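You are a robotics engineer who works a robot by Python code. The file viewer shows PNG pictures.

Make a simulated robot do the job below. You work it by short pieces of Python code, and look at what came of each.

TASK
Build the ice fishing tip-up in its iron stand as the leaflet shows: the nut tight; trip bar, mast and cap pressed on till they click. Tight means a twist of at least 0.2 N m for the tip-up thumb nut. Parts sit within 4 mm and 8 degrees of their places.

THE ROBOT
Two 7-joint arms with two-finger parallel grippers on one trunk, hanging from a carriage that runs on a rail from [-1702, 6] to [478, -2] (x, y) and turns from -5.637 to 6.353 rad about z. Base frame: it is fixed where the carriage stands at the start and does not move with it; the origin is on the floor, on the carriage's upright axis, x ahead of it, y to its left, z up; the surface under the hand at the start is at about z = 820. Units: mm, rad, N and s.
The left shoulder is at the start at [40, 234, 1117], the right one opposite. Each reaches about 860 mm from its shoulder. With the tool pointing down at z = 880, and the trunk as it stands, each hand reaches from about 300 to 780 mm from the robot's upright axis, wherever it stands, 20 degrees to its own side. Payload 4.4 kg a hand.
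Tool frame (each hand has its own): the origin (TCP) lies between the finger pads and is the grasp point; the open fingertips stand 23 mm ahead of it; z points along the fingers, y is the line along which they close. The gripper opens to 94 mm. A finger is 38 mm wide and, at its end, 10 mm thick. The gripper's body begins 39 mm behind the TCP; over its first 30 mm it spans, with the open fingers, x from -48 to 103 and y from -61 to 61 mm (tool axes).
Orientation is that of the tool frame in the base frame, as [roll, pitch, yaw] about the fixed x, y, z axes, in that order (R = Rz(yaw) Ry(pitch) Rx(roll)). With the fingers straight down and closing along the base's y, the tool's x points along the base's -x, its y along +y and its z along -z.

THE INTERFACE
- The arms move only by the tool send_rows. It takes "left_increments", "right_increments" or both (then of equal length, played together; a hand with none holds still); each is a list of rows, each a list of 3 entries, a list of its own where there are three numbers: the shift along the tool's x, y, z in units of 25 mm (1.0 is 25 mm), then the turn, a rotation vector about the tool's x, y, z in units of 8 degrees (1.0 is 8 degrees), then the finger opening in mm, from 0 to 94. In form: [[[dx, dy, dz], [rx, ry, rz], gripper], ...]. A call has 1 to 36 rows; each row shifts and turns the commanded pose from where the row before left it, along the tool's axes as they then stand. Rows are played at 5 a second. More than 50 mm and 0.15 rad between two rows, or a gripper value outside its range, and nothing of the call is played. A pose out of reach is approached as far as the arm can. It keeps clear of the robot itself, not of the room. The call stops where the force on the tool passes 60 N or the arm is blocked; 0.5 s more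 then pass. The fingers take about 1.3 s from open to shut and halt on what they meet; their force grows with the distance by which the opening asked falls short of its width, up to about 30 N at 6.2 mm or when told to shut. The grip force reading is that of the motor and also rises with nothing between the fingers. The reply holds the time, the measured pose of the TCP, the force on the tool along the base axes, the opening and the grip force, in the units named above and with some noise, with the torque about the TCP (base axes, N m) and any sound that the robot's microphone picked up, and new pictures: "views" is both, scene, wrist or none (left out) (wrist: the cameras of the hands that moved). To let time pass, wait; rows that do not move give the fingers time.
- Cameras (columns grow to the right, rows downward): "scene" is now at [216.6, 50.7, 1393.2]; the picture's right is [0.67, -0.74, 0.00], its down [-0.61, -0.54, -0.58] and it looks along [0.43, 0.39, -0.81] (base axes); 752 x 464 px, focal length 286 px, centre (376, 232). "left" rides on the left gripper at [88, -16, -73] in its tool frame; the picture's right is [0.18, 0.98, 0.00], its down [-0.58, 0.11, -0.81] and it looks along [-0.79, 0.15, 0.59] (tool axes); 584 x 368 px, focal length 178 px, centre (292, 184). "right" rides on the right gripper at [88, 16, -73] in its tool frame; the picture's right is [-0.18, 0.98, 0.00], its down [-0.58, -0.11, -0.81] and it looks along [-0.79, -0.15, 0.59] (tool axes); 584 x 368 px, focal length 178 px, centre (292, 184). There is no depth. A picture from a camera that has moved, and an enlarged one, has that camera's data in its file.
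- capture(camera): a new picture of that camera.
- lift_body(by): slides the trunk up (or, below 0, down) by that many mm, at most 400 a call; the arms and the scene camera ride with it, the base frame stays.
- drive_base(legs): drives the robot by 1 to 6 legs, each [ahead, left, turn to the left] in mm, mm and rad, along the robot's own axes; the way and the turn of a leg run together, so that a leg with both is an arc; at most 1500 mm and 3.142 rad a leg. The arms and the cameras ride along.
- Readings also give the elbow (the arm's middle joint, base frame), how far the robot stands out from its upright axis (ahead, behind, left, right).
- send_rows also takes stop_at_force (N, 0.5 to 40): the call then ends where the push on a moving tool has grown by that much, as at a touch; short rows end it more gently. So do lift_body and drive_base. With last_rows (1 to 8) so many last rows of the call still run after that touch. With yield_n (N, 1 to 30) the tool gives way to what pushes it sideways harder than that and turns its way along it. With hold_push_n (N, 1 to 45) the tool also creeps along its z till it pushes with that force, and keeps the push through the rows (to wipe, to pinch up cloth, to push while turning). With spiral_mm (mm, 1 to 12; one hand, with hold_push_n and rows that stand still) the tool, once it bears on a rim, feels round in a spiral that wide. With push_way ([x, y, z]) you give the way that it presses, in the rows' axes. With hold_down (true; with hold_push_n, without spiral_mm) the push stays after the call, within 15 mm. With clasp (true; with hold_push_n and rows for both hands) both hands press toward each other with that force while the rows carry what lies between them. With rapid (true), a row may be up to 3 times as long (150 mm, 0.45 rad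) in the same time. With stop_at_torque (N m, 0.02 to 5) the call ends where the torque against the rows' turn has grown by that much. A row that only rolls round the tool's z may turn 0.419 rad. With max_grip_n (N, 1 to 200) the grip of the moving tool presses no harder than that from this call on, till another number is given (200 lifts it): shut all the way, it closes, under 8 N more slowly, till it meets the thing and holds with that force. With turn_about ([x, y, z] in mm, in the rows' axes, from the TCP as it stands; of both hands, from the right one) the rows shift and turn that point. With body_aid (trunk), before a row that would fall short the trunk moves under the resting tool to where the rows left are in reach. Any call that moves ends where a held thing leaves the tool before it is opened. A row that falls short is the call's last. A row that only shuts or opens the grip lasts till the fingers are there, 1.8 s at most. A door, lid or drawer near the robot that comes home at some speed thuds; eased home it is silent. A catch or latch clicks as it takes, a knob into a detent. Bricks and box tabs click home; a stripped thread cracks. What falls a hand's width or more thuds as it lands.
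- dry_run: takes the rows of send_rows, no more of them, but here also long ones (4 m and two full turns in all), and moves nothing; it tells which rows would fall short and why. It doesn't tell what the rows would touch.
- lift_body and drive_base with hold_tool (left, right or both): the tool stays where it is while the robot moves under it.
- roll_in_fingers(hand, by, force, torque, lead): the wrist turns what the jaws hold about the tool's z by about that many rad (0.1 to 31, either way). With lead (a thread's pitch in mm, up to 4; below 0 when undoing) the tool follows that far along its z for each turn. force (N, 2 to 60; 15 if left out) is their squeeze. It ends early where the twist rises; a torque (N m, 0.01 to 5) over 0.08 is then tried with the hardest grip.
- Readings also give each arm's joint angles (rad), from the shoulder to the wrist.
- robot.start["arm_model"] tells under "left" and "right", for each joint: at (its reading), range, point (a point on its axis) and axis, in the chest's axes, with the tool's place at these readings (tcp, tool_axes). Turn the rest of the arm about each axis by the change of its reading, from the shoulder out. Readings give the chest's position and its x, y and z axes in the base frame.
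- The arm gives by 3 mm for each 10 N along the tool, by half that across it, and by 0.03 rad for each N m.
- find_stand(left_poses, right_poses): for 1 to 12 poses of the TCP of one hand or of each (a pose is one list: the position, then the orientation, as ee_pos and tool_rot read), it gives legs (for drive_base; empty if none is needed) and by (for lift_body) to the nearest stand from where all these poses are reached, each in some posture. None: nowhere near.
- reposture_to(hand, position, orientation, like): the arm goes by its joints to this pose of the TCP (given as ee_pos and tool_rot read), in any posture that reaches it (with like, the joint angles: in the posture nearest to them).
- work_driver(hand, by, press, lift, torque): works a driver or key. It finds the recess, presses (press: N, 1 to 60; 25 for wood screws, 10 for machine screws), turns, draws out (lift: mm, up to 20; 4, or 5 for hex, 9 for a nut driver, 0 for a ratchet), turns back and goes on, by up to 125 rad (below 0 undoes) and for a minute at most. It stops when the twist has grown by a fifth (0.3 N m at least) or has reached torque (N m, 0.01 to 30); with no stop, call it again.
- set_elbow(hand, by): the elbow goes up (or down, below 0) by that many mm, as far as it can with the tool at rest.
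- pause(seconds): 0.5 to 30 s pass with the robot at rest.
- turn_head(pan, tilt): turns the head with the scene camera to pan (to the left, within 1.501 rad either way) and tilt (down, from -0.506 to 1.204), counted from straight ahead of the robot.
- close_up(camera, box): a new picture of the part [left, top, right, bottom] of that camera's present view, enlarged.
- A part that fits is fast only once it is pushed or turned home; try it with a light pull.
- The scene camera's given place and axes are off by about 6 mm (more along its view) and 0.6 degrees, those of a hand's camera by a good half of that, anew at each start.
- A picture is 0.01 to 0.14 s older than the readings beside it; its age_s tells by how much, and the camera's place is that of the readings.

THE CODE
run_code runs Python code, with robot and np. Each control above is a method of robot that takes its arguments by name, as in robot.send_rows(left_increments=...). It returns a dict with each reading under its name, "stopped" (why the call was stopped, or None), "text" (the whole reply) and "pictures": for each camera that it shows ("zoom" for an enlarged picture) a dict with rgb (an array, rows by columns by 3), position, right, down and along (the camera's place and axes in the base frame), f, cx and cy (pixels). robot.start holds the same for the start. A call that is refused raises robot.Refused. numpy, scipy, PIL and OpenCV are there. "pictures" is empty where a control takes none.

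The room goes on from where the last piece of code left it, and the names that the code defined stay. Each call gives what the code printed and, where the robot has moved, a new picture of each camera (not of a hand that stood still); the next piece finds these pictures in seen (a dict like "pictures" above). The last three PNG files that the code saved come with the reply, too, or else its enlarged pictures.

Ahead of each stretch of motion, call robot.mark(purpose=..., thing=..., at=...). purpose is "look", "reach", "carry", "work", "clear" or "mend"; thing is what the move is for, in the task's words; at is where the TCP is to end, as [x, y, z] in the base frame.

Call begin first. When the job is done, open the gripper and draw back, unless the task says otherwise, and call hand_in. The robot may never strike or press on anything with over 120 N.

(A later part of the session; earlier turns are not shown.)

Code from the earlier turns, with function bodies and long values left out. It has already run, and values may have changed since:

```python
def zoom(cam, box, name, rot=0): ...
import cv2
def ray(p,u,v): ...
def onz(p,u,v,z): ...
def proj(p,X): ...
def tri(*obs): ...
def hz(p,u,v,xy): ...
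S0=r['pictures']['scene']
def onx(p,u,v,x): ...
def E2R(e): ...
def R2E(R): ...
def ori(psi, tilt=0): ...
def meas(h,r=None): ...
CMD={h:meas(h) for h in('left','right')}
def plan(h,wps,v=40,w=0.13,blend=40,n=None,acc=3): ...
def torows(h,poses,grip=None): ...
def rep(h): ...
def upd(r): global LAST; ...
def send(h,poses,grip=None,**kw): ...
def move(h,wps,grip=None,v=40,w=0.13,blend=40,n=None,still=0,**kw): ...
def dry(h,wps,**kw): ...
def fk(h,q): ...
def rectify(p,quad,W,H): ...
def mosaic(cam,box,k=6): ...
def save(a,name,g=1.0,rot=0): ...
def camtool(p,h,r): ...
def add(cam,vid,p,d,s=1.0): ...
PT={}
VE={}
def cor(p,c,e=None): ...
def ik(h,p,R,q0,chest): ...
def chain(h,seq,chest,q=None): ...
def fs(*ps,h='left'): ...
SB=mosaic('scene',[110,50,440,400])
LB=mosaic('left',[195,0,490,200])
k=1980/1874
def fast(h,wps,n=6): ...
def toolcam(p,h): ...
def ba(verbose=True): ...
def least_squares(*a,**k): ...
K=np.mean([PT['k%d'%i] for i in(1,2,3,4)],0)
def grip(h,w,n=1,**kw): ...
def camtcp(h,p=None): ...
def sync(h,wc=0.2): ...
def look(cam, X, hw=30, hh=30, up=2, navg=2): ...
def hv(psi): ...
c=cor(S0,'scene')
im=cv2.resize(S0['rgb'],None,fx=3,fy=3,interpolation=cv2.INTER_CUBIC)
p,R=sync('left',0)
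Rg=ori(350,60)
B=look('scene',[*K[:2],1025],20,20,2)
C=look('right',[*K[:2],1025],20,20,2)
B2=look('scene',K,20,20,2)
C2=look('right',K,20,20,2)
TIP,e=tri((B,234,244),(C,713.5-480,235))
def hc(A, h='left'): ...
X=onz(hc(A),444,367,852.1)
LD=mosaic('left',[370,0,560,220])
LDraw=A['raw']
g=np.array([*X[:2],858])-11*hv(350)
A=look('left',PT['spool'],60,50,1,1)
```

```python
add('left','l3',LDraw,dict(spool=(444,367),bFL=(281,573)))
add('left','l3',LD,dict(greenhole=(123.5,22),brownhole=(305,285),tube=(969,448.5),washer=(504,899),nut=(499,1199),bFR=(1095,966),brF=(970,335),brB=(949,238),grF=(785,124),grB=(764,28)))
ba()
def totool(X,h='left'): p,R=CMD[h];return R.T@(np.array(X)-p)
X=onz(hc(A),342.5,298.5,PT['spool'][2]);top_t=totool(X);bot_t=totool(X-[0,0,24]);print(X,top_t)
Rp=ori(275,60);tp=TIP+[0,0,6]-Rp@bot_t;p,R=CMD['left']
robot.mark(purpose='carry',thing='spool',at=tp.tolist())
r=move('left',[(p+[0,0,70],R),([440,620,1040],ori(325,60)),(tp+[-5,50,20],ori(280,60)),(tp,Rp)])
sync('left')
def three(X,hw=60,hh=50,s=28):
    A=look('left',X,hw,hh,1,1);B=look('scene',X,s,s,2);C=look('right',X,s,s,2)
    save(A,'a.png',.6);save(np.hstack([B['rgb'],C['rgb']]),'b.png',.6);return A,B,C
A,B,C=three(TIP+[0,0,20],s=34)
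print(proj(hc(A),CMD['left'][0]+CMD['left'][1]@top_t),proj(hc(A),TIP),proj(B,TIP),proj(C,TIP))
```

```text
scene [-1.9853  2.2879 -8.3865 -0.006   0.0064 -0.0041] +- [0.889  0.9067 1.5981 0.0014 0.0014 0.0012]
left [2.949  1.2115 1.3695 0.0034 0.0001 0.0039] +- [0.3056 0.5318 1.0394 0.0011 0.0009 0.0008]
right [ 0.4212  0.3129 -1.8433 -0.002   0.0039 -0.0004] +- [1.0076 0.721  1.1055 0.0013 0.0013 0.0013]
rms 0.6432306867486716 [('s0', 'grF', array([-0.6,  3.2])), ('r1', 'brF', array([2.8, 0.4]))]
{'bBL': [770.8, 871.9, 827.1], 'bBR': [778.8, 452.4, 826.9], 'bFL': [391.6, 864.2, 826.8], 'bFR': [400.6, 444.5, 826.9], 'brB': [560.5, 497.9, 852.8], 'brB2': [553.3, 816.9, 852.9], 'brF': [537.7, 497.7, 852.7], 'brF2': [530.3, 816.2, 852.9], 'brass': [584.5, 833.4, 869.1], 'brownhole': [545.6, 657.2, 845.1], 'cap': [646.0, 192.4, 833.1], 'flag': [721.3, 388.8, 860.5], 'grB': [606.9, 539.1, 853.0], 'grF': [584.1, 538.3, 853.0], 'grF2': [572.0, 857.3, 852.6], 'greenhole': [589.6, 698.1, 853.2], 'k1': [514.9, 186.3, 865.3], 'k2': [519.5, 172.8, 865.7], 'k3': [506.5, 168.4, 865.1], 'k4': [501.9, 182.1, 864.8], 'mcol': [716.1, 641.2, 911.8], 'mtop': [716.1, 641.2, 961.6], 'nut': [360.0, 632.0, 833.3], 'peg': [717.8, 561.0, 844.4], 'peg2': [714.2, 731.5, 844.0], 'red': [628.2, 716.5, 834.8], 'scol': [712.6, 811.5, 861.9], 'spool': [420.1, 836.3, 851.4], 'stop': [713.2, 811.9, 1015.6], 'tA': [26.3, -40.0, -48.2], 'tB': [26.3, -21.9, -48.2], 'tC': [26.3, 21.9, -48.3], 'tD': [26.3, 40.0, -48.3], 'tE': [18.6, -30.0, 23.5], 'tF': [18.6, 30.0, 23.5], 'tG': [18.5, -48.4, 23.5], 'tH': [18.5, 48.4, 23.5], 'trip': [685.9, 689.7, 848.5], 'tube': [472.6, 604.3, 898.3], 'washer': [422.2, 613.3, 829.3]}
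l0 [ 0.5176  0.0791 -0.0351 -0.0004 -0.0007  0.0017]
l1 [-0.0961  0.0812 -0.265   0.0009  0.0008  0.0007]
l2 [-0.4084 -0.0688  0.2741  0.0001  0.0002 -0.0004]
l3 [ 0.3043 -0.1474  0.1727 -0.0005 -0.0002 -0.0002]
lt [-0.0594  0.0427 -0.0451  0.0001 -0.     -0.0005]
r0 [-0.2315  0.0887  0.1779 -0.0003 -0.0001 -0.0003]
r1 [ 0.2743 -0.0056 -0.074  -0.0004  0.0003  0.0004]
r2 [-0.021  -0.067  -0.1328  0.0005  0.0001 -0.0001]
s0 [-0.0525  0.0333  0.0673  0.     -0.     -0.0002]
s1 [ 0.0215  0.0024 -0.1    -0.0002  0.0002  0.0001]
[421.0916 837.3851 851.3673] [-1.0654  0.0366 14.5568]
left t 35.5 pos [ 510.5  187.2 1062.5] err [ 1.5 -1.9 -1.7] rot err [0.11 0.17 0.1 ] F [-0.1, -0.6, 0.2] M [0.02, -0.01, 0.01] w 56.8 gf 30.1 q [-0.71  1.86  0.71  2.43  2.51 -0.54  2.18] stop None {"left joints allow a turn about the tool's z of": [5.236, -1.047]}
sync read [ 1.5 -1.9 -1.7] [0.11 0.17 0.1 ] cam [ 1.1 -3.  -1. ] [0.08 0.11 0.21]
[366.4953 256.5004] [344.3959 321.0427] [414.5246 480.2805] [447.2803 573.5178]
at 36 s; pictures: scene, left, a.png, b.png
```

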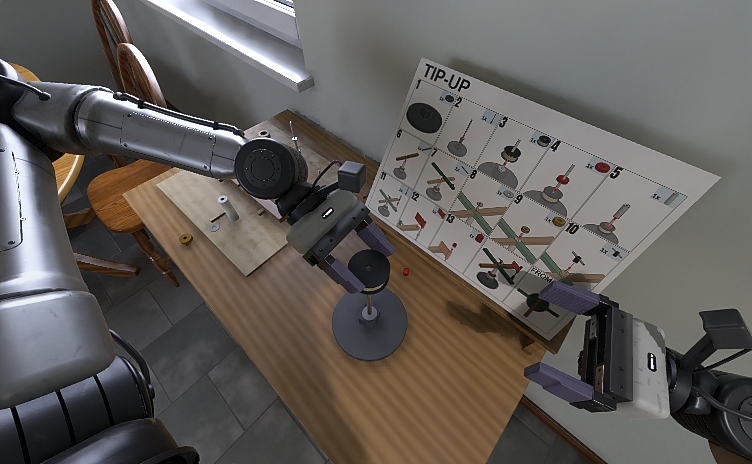

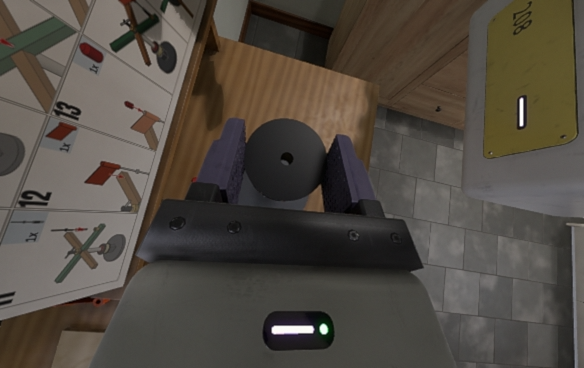

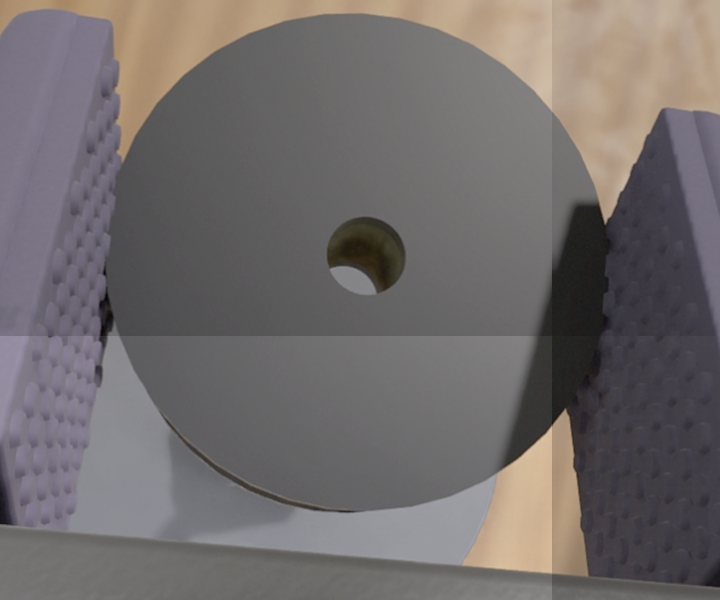

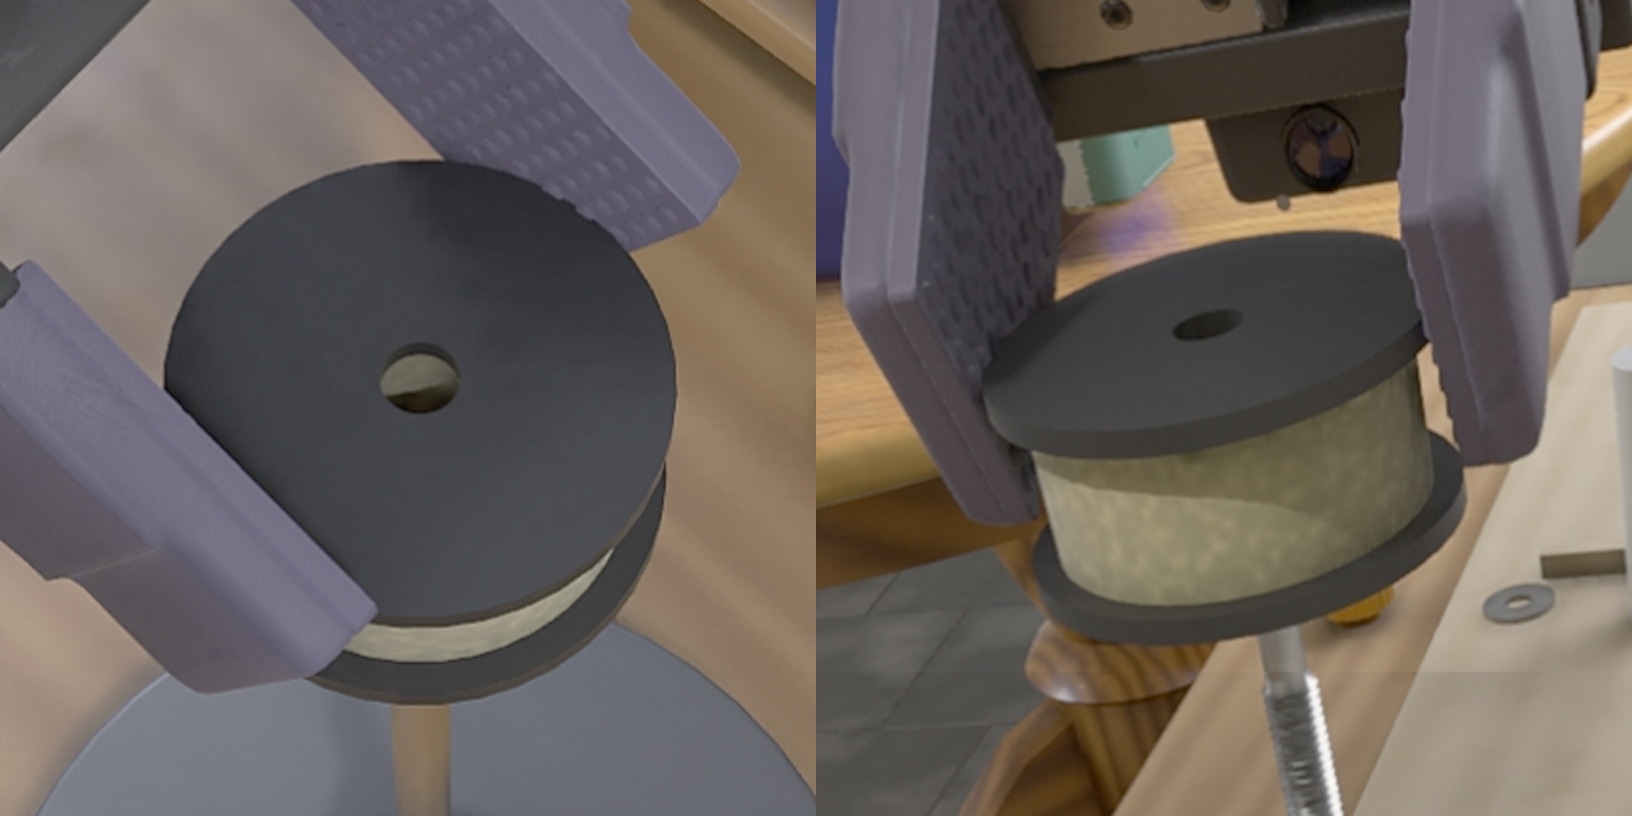

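```python
X,e=tri((B,420.5,377.5),(C,392,324.5));print(X,e,X-TIP,'kin',CMD['left'][0]+CMD['left'][1]@top_t-TIP)
for z in(1011,1000,930,900):print(z,proj(B,[*TIP[:2],z]),proj(C,[*TIP[:2],z]))
REF={'scene':B2,'right':C2}
def drift(cam):
    a=REF[cam];b=look(cam,K,20,20,2);return a,b
a,b=drift('scene');c,d=drift('right');save(np.vstack([np.hstack([a['rgb'],c['rgb']]),np.hstack([b['rgb'],d['rgb']])]),'a.png',.6)
```

```text
[ 509.7555  175.4427 1055.2136] [0.4, 0.4] [-0.1627 -1.7288 29.1897] kin [ 1.1312 -2.013  28.897 ]
1011 [416.292  534.9527] [470.8347 688.289 ]
1000 [417.5222 573.0078] [486.9262 766.6964]
930 [424.29   782.3571] [ 571.2487 1177.5673]
900 [426.7284 857.7842] [ 599.994 1317.632]
at 36 s; pictures: a.png
```

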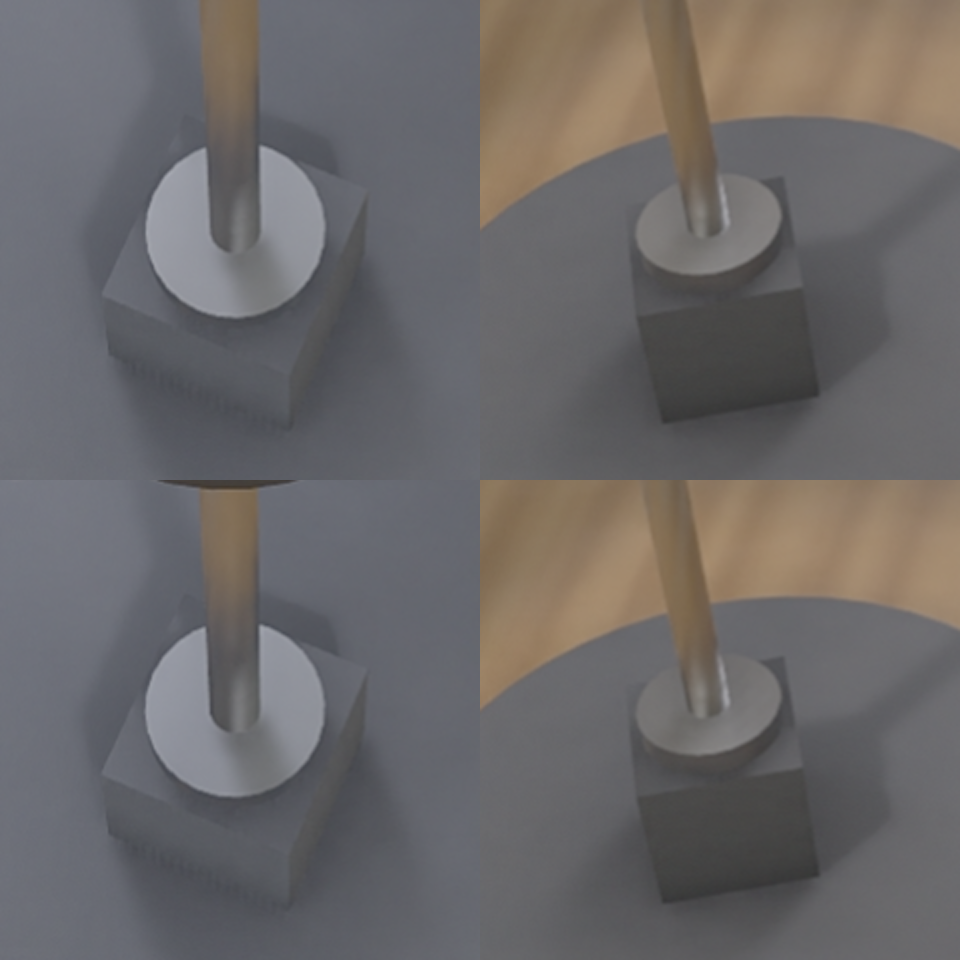

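```python
p,R=CMD['left'];p1=p+[0.3,1.7,-1];p2=p1+[0,0,-159]
robot.mark(purpose='carry',thing='spool',at=p2.tolist())
ps=[(p1,R)]+[(p1+(p2-p1)*s,R) for s in np.linspace(0,1,33)[1:]]
print(robot.dry_run(left_increments=torows('left',ps))['text'])
r=send('left',ps,stop_at_force=6)
sync('left',0)
A,B,C=three(CMD['left'][0]+CMD['left'][1]@top_t,s=34)
```

```text
every row is in reach
left t 42.6 pos [511.4 189.5 904.3] err [1.1 0.6 1.2] rot err [0.04 0.   0.07] F [-1.0, 0.3, -0.5] M [-0.01, 0.0, 0.01] w 56.8 gf 30.3 q [-1.16  1.97  0.6   2.34  2.75 -0.26  1.48] stop None {"left joints allow a turn about the tool's z of": [4.538, -1.571]}
sync read [1.1 0.6 1.2] [0.04 0.   0.07] cam [ 0.1  1.9 -0. ] [-0.02 -0.05  0.15]
at 43 s; pictures: scene, left, a.png, b.png
```

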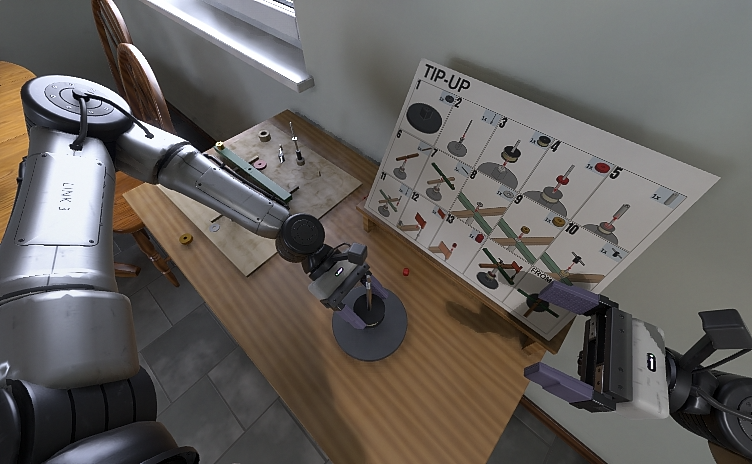

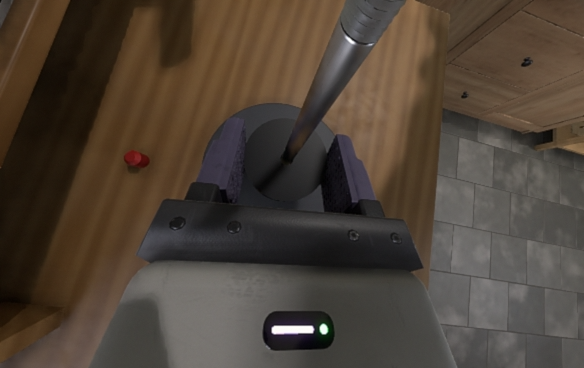

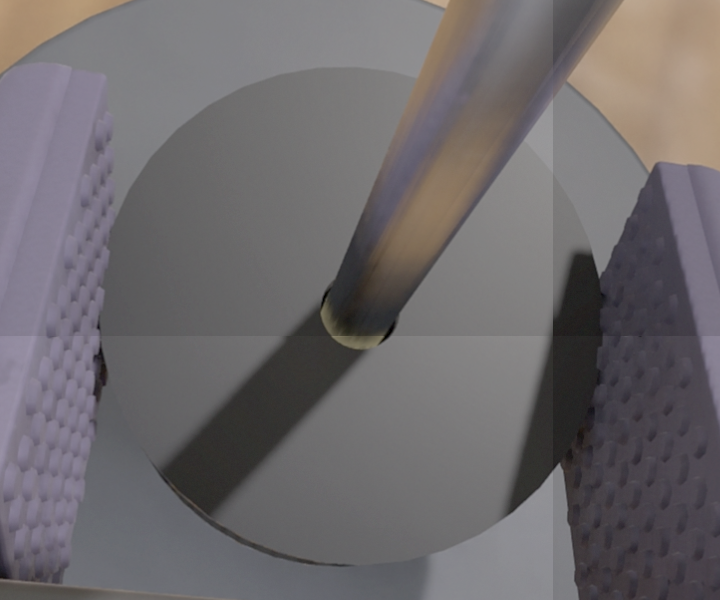

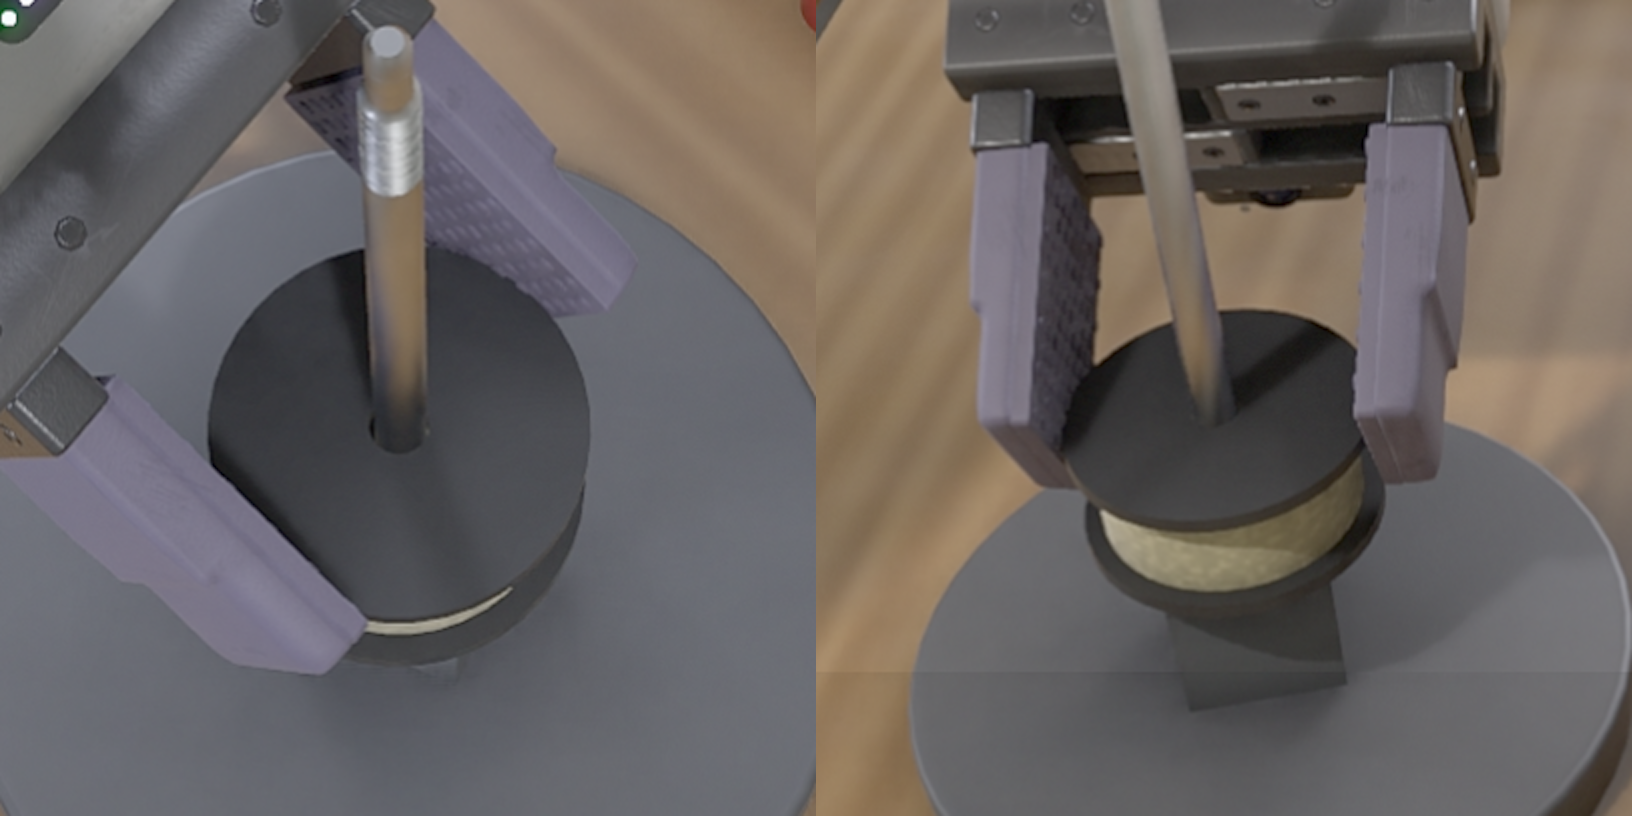

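```python
c=cor(LB,'left',VE['l1']);print('batten',onz(c,1196,742,837),onz(c,1219,745,837))
LE=mosaic('left',[0,100,190,345]);LEc=hc(LE);save(LE,'c.png',.6)
p,R=CMD['left'];Rg=ori(362,40);g=np.array([*PT['red'][:2],856.5])-2.5*hv(2)
wps=[(p-55*hv(275)+[0,0,45],R),([560,480,990],ori(315,48)),(g+[0,0,70],Rg),(g+[0,0,25],Rg)]
fast('left',wps+[(g,Rg)])
fast('left',wps[1:3]+[(g,Rg),([560,480,1040],ori(315,40)),([*TIP[:2],1062],ori(270,40)),([*TIP[:2],930],ori(270,40))])
```

```text
batten [643.0862 744.5607 837.    ] [642.6292 754.4042 837.    ]
every row is in reach
every row is in reach
at 43 s; pictures: scene, c.png
```

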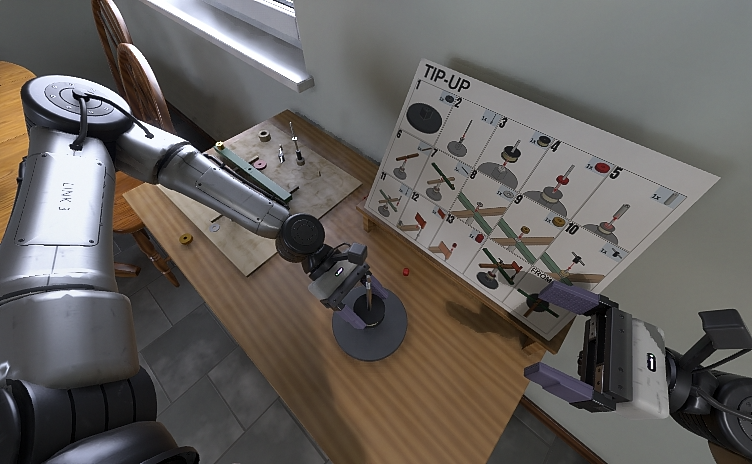

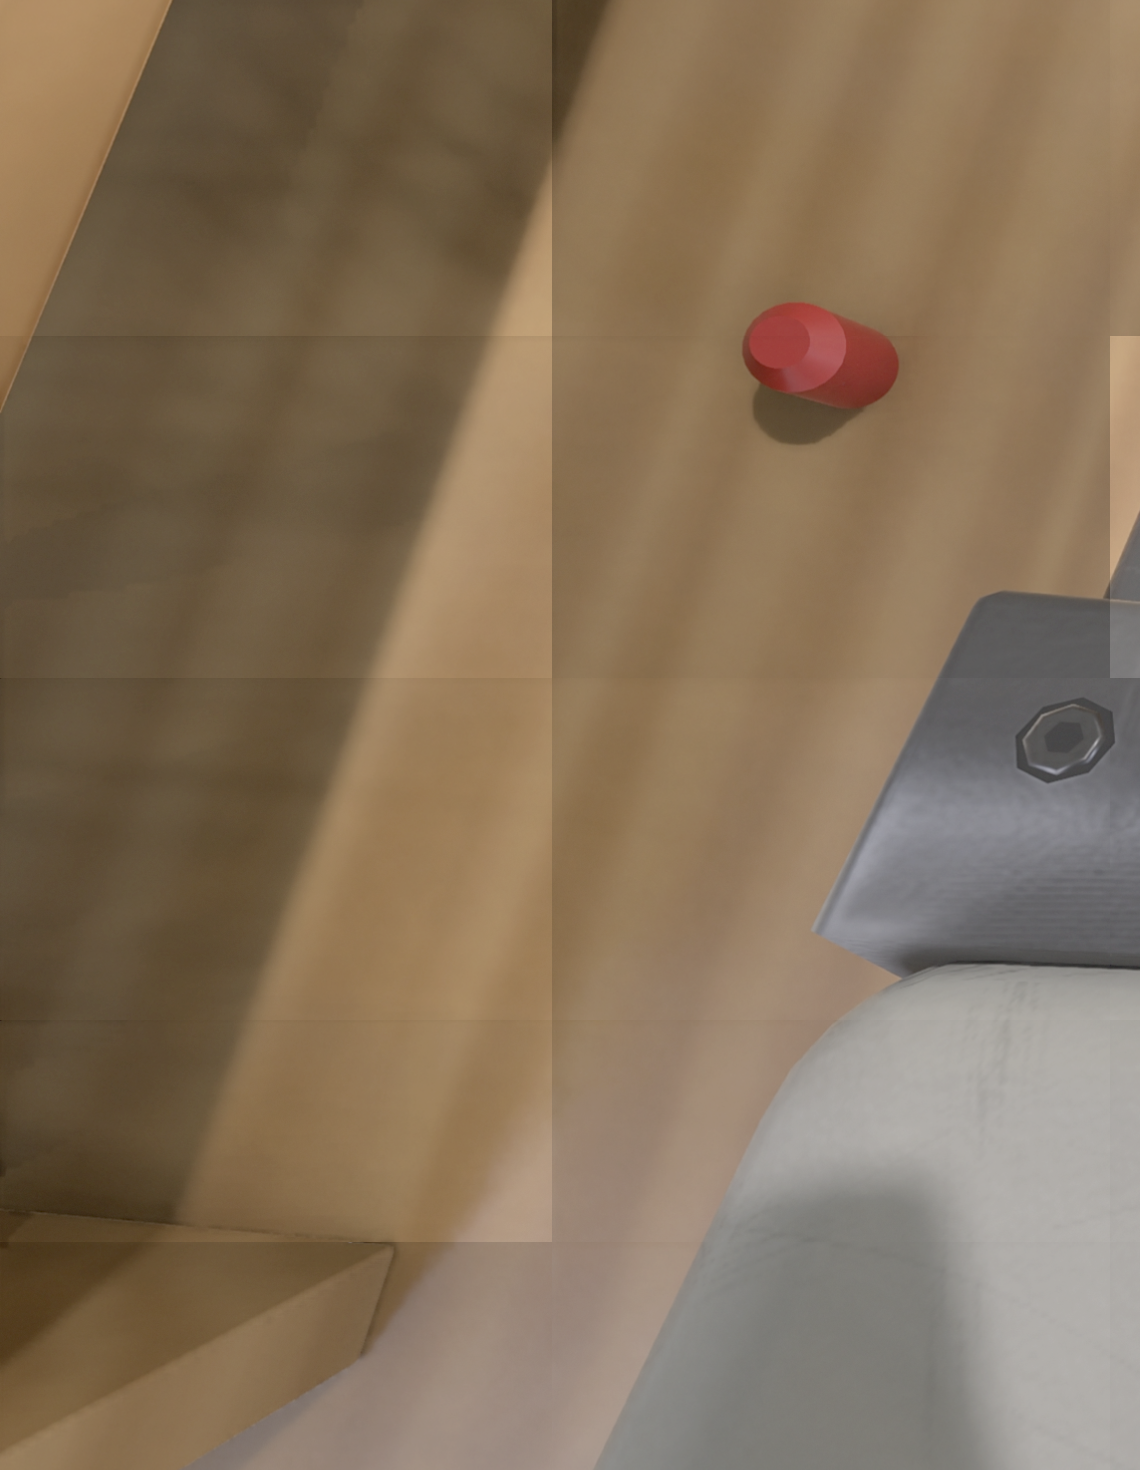

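```python
print(tri((LEc,780,342),(cor(SB,'scene',VE['s1']),1684*k,1247*k) if False else (cor(SB,'scene',VE['s1']),1684*1980/1874,1247*1980/1874)))
robot.mark(purpose='clear',thing='spool',at=wps[0][0].tolist())
r=grip('left',72)
robot.mark(purpose='reach',thing='red disc',at=g.tolist())
wps[-1]=(g+[0,-3,22],Rg);wps[-2]=(g+[-5,-15,70],Rg)
r=move('left',wps,grip=lambda i,n:72 if i<5 else 40)
sync('left')
A=look('left',PT['red'],80,60,1.5,1);save(A,'a.png',.7);print(proj(hc(A),PT['red']))
```

```text
(array([644.2571, 191.7914, 838.5781]), [0.8, 0.8])
left t 43.4 pos [511.3 189.4 904.3] err [ 0.4 -0.8  0.6] rot err [ 0.03  0.03 -0.04] F [-0.1, -0.1, -0.3] M [-0.01, -0.01, 0.0] w 71.8 gf 0.1 q [-1.16  1.97  0.6   2.34  2.75 -0.26  1.49] stop None {'left_mean force': [-0.07, -0.22, -0.46], 'right_mean force': [-0.32, 0.31, 0.03], "left joints allow a turn about the tool's z of": [4.538, -1.571]}
left t 47.6 pos [625.4 712.  875.6] err [-0.3 -1.4 -2.9] rot err [-0.07  0.01 -0.05] F [-0.3, 0.5, -0.3] M [0.0, -0.01, 0.0] w 39.9 gf 0.0 q [-0.67  1.52  0.39  1.38  1.81 -0.61  2.81] stop None {"left joints allow a turn about the tool's z of": [5.76, -0.175]}
sync read [-0.3 -1.4 -2.9] [-0.07  0.01 -0.05] cam [ 0.4 -1.5 -3.1] [-0.04 -0.05 -0.08]
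[720.6054 535.1426]
at 48 s; pictures: scene, left, a.png
```

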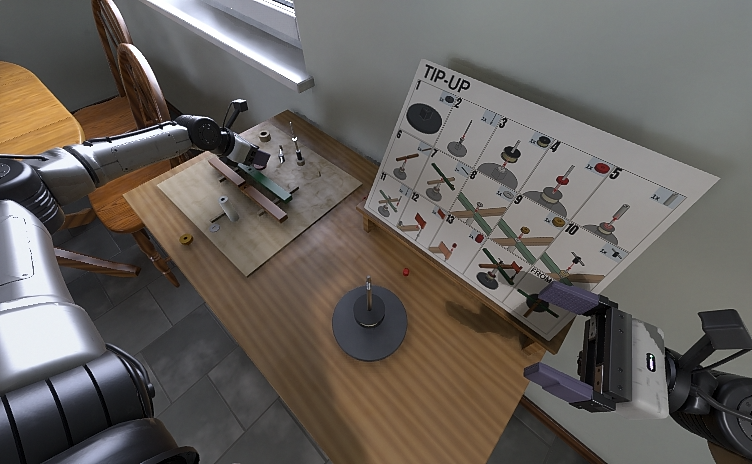

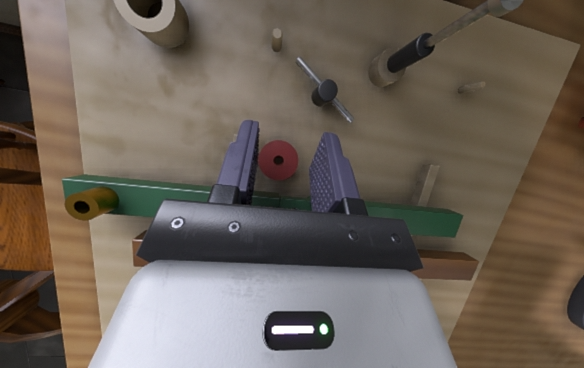

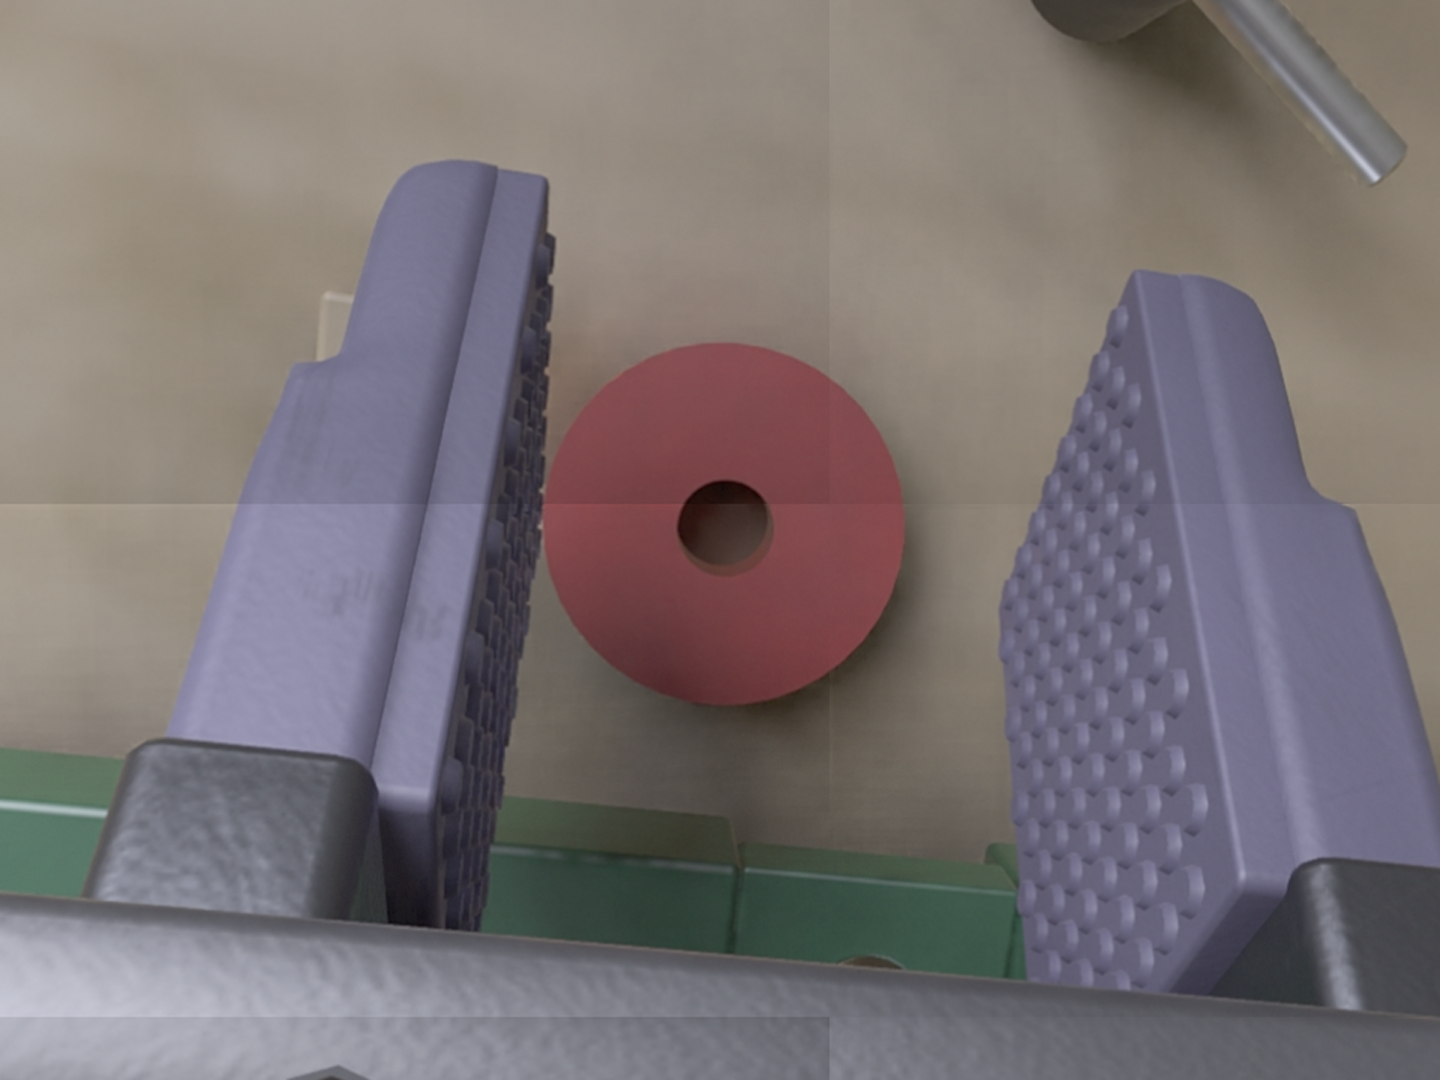

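```python
c=hc(A);p,R=CMD['left'];Hm=np.column_stack([hv(2),hv(92),[0,0,1]])
rel=lambda X:(Hm.T@(X-p)).round(1)
for n,(u,v,z) in dict(c=(726,527.5,835),l=(544,515,835),r=(904,535,835),bat=(321,293,837),bar1=(736,864,853),bar2=(500,844,853),bar3=(0,801,853),barlow=(505,797,837)).items():print(n,rel(onz(c,u,v,z)))
t=cor(toolcam(A,'left'),'left')
for u,v in((548,178),(385,203),(343,350),(292,367),(1131,273),(1257,305),(1306,480),(1355,512)):print(onx(t,u,v,17.5).round(1))
LG=mosaic('left',[260,0,500,135]);LGc=hc(LG);save(LG,'a.png',.6)
```

```text
c [  3.4   3.8 -41.1]
l [  2.5  20.7 -41.1]
r [  4.8 -13.3 -41.1]
bat [ 19.6  41.6 -39.1]
bar1 [-23.9   0.5 -23.1]
bar2 [-24.1  20.9 -23.1]
bar3 [-24.4  61.5 -23.1]
barlow [-24.6  21.8 -39.1]
[ 17.5 -21.   25.1]
[ 17.5 -31.2  19.6]
[ 17.5 -31.2   4.7]
[ 17.5 -33.9   2.6]
[17.5 21.3 24.6]
[17.5 30.9 23.1]
[17.5 31.4  5. ]
[17.5 34.4  2.5]
at 48 s; pictures: a.png
```

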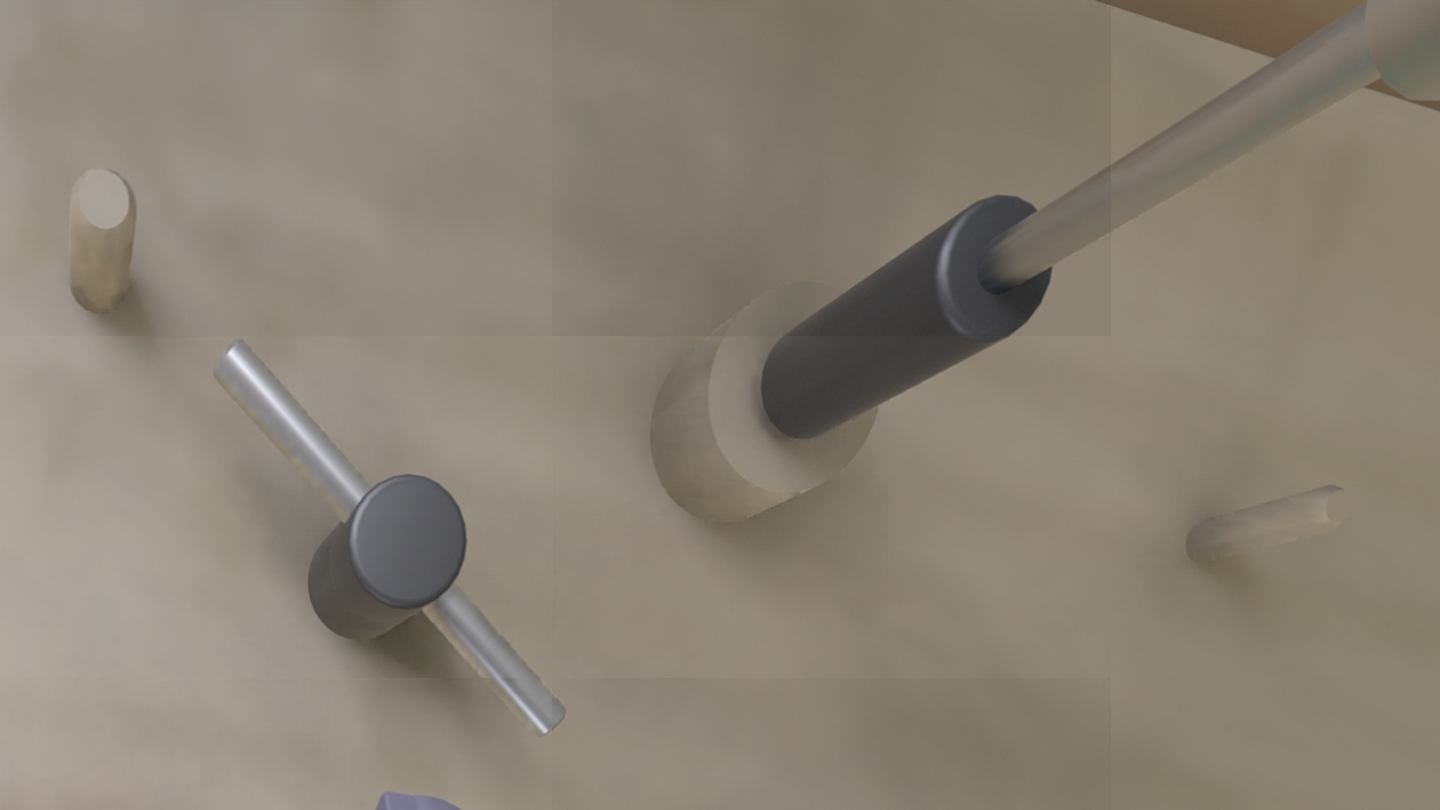

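```python
print('trip',onz(LGc,408.5,541,848.5),onz(LGc,228,356,844.5),onz(LGc,554,724,844.5),'peg2',onz(LGc,103,198,844),'mast',hz(LGc,999,268,PT['mcol']))
p,R=CMD['left'];dn=(R.T@[0,0,-1.]).tolist()
p1=p+Hm@[4,-14,-10]
robot.mark(purpose='reach',thing='red disc',at=p1.tolist())
r=move('left',[(p1,R)],v=15)
p2=p1+Hm@[10,-9,0]
robot.mark(purpose='work',thing='red disc',at=(p2-[0,0,3]).tolist())
r=move('left',[(p2,R)],v=5,hold_push_n=4,push_way=dn)
sync('left',0)
A=look('left',PT['red']+[10,-9,0],80,60,1,1);save(A,'a.png',.7)
```

```text
trip [686.9984 689.2342 848.5   ] [703.2654 714.2343 844.5   ] [670.6384 663.773  844.5   ] peg2 [715.8828 731.1252 844.    ] mast [716.2388 641.2953 873.3319]
left t 48.7 pos [630.6 700.2 867.8] err [0.4 1.8 1.7] rot err [-0.03  0.02  0.  ] F [-0.1, 0.4, 0.3] M [0.0, -0.01, 0.01] w 39.9 gf 0.1 q [-0.69  1.55  0.35  1.41  1.8  -0.55  2.86] stop None {"left joints allow a turn about the tool's z of": [5.76, -0.175]}
left t 50.2 pos [640.3 691.7 867. ] err [-0.2  2.   0.9] rot err [0.24 0.03 0.11] F [-1.1, 0.8, 3.0] M [0.11, 0.04, 0.04] w 40.0 gf 0.5 q [-0.72  1.61  0.3   1.41  1.85 -0.47  2.88] stop None {"left joints allow a turn about the tool's z of": [5.934, -0.698]}
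sync read [0. 0. 0.] [0. 0. 0.] cam [-0.7 -0.1 -1.9] [-0.02 -0.01 -0.13]
at 50 s; pictures: scene, right, left, a.png
```

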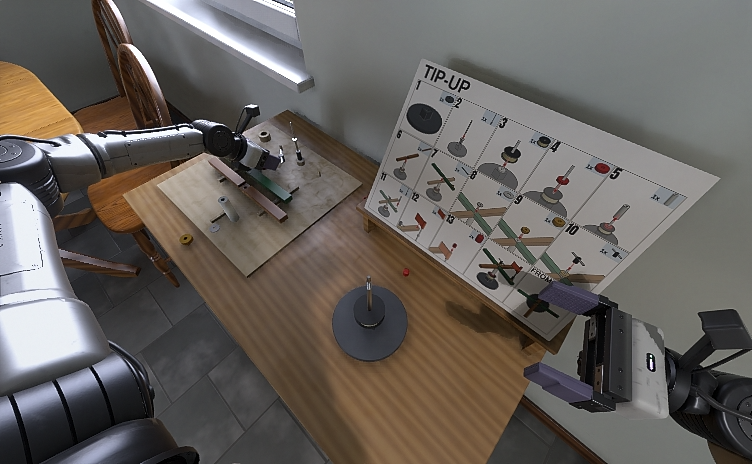

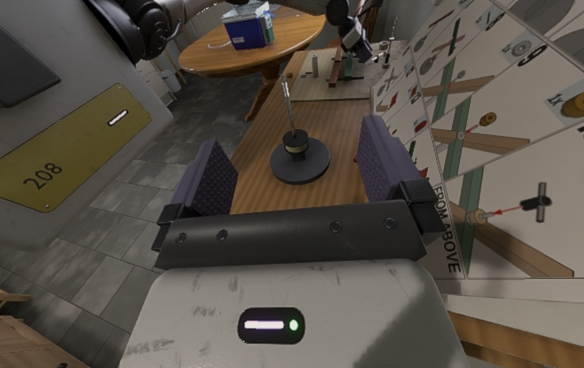

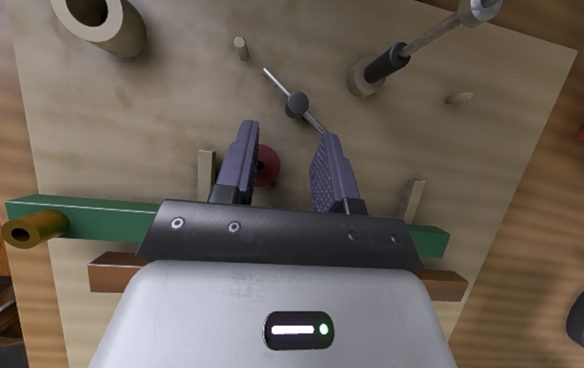

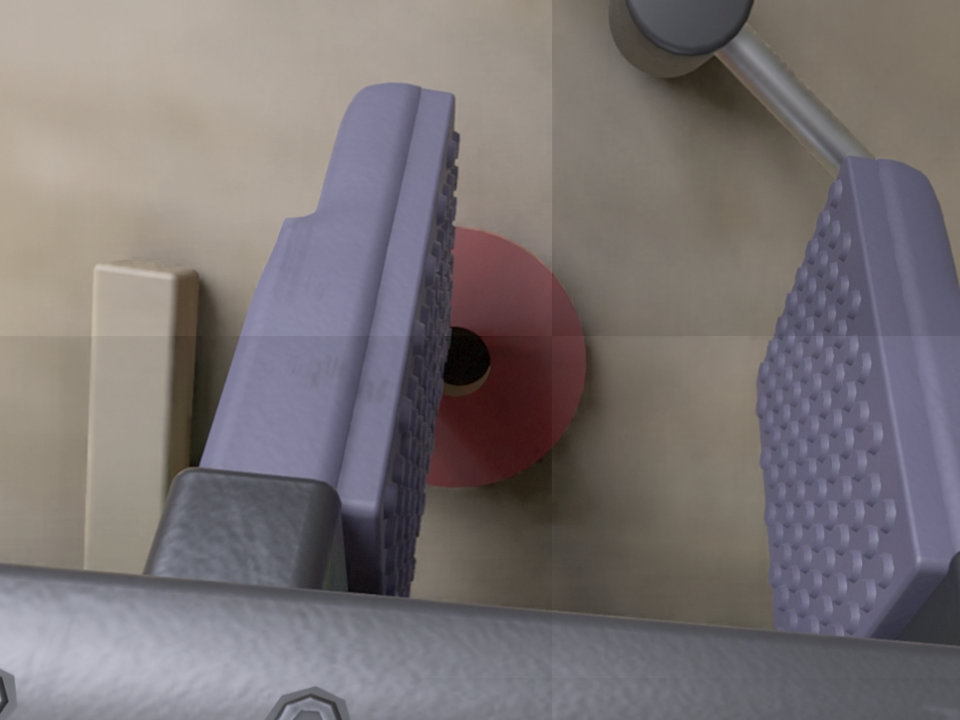

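```python
c=hc(A);p,R=CMD['left']
X=onz(c,457,361,835);print(rel(X),rel(onz(c,178,278,837)),rel(onz(c,96,267,837)))
g=np.array([*X[:2],p[2]-7])-4*hv(2)
robot.mark(purpose='reach',thing='red disc',at=g.tolist())
r=move('left',[(p+[0,0,5],R),(g+[0,0,12],R),(g,R)],v=8,blend=3,stop_at_force=5)
sync('left',0)
A=look('left',X,80,60,1,1);save(A,'a.png',.7)
```

```text
[ -1.8  19.3 -31.1] [  4.7  54.1 -29.1] [  4.7  63.7 -29.1]
left t 52.4 pos [633.7 709.5 857.2] err [ 0.2 -1.2 -1.9] rot err [ 0.01  0.   -0.05] F [-1.5, 0.1, 2.7] M [-0.04, -0.01, -0.05] w 39.9 gf 0.1 q [-0.77  1.63  0.3   1.35  2.02 -0.45  2.72] stop None {"left joints allow a turn about the tool's z of": [5.76, -0.873]}
sync read [ 0.2 -1.2 -1.9] [ 0.01  0.   -0.05] cam [-0.4 -1.3 -1.1] [-0.04  0.06 -0.16]
at 52 s; pictures: scene, left, a.png
```

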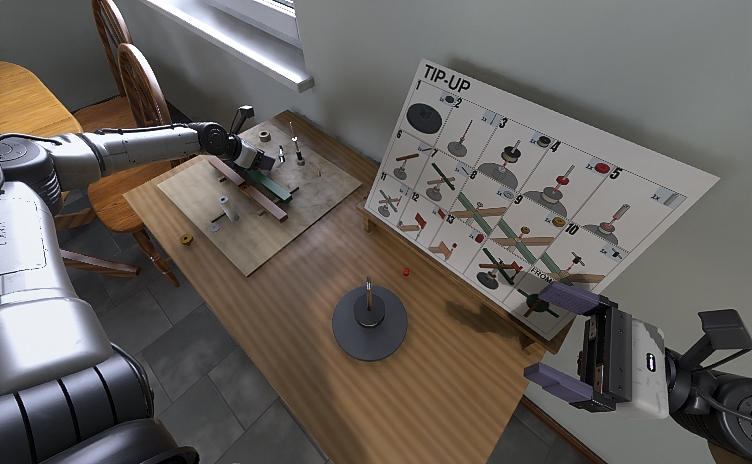

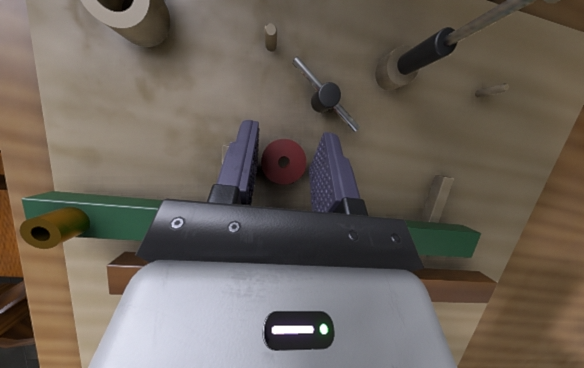

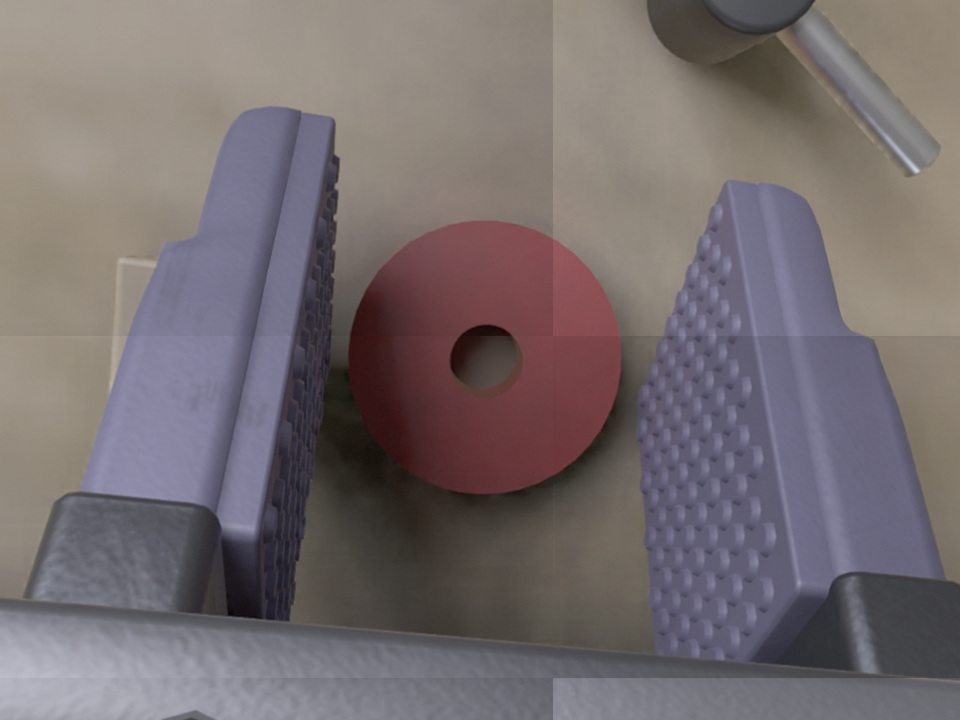

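```python
p,R=CMD['left']
r=send('left',[(p+[0,0,.6],R)]*2,0)
sync('left',0)
A=look('left',X,80,60,1,1);save(A,'a.png',.7)
```

```text
left t 53.3 pos [633.8 709.9 858.9] err [0.4 0.4 0.7] rot err [-0.07  0.08 -0.08] F [-0.6, 0.0, 0.8] M [0.0, 0.02, 0.02] w 32.4 gf 30.0 q [-0.77  1.63  0.3   1.35  2.02 -0.45  2.72] stop None {"left joints allow a turn about the tool's z of": [5.76, -0.873]}
sync read [0.4 0.4 0.7] [-0.07  0.08 -0.08] cam [ 1.8 -0.  -1. ] [-0.01  0.   -0.07]
at 53 s; pictures: scene, left, a.png
```

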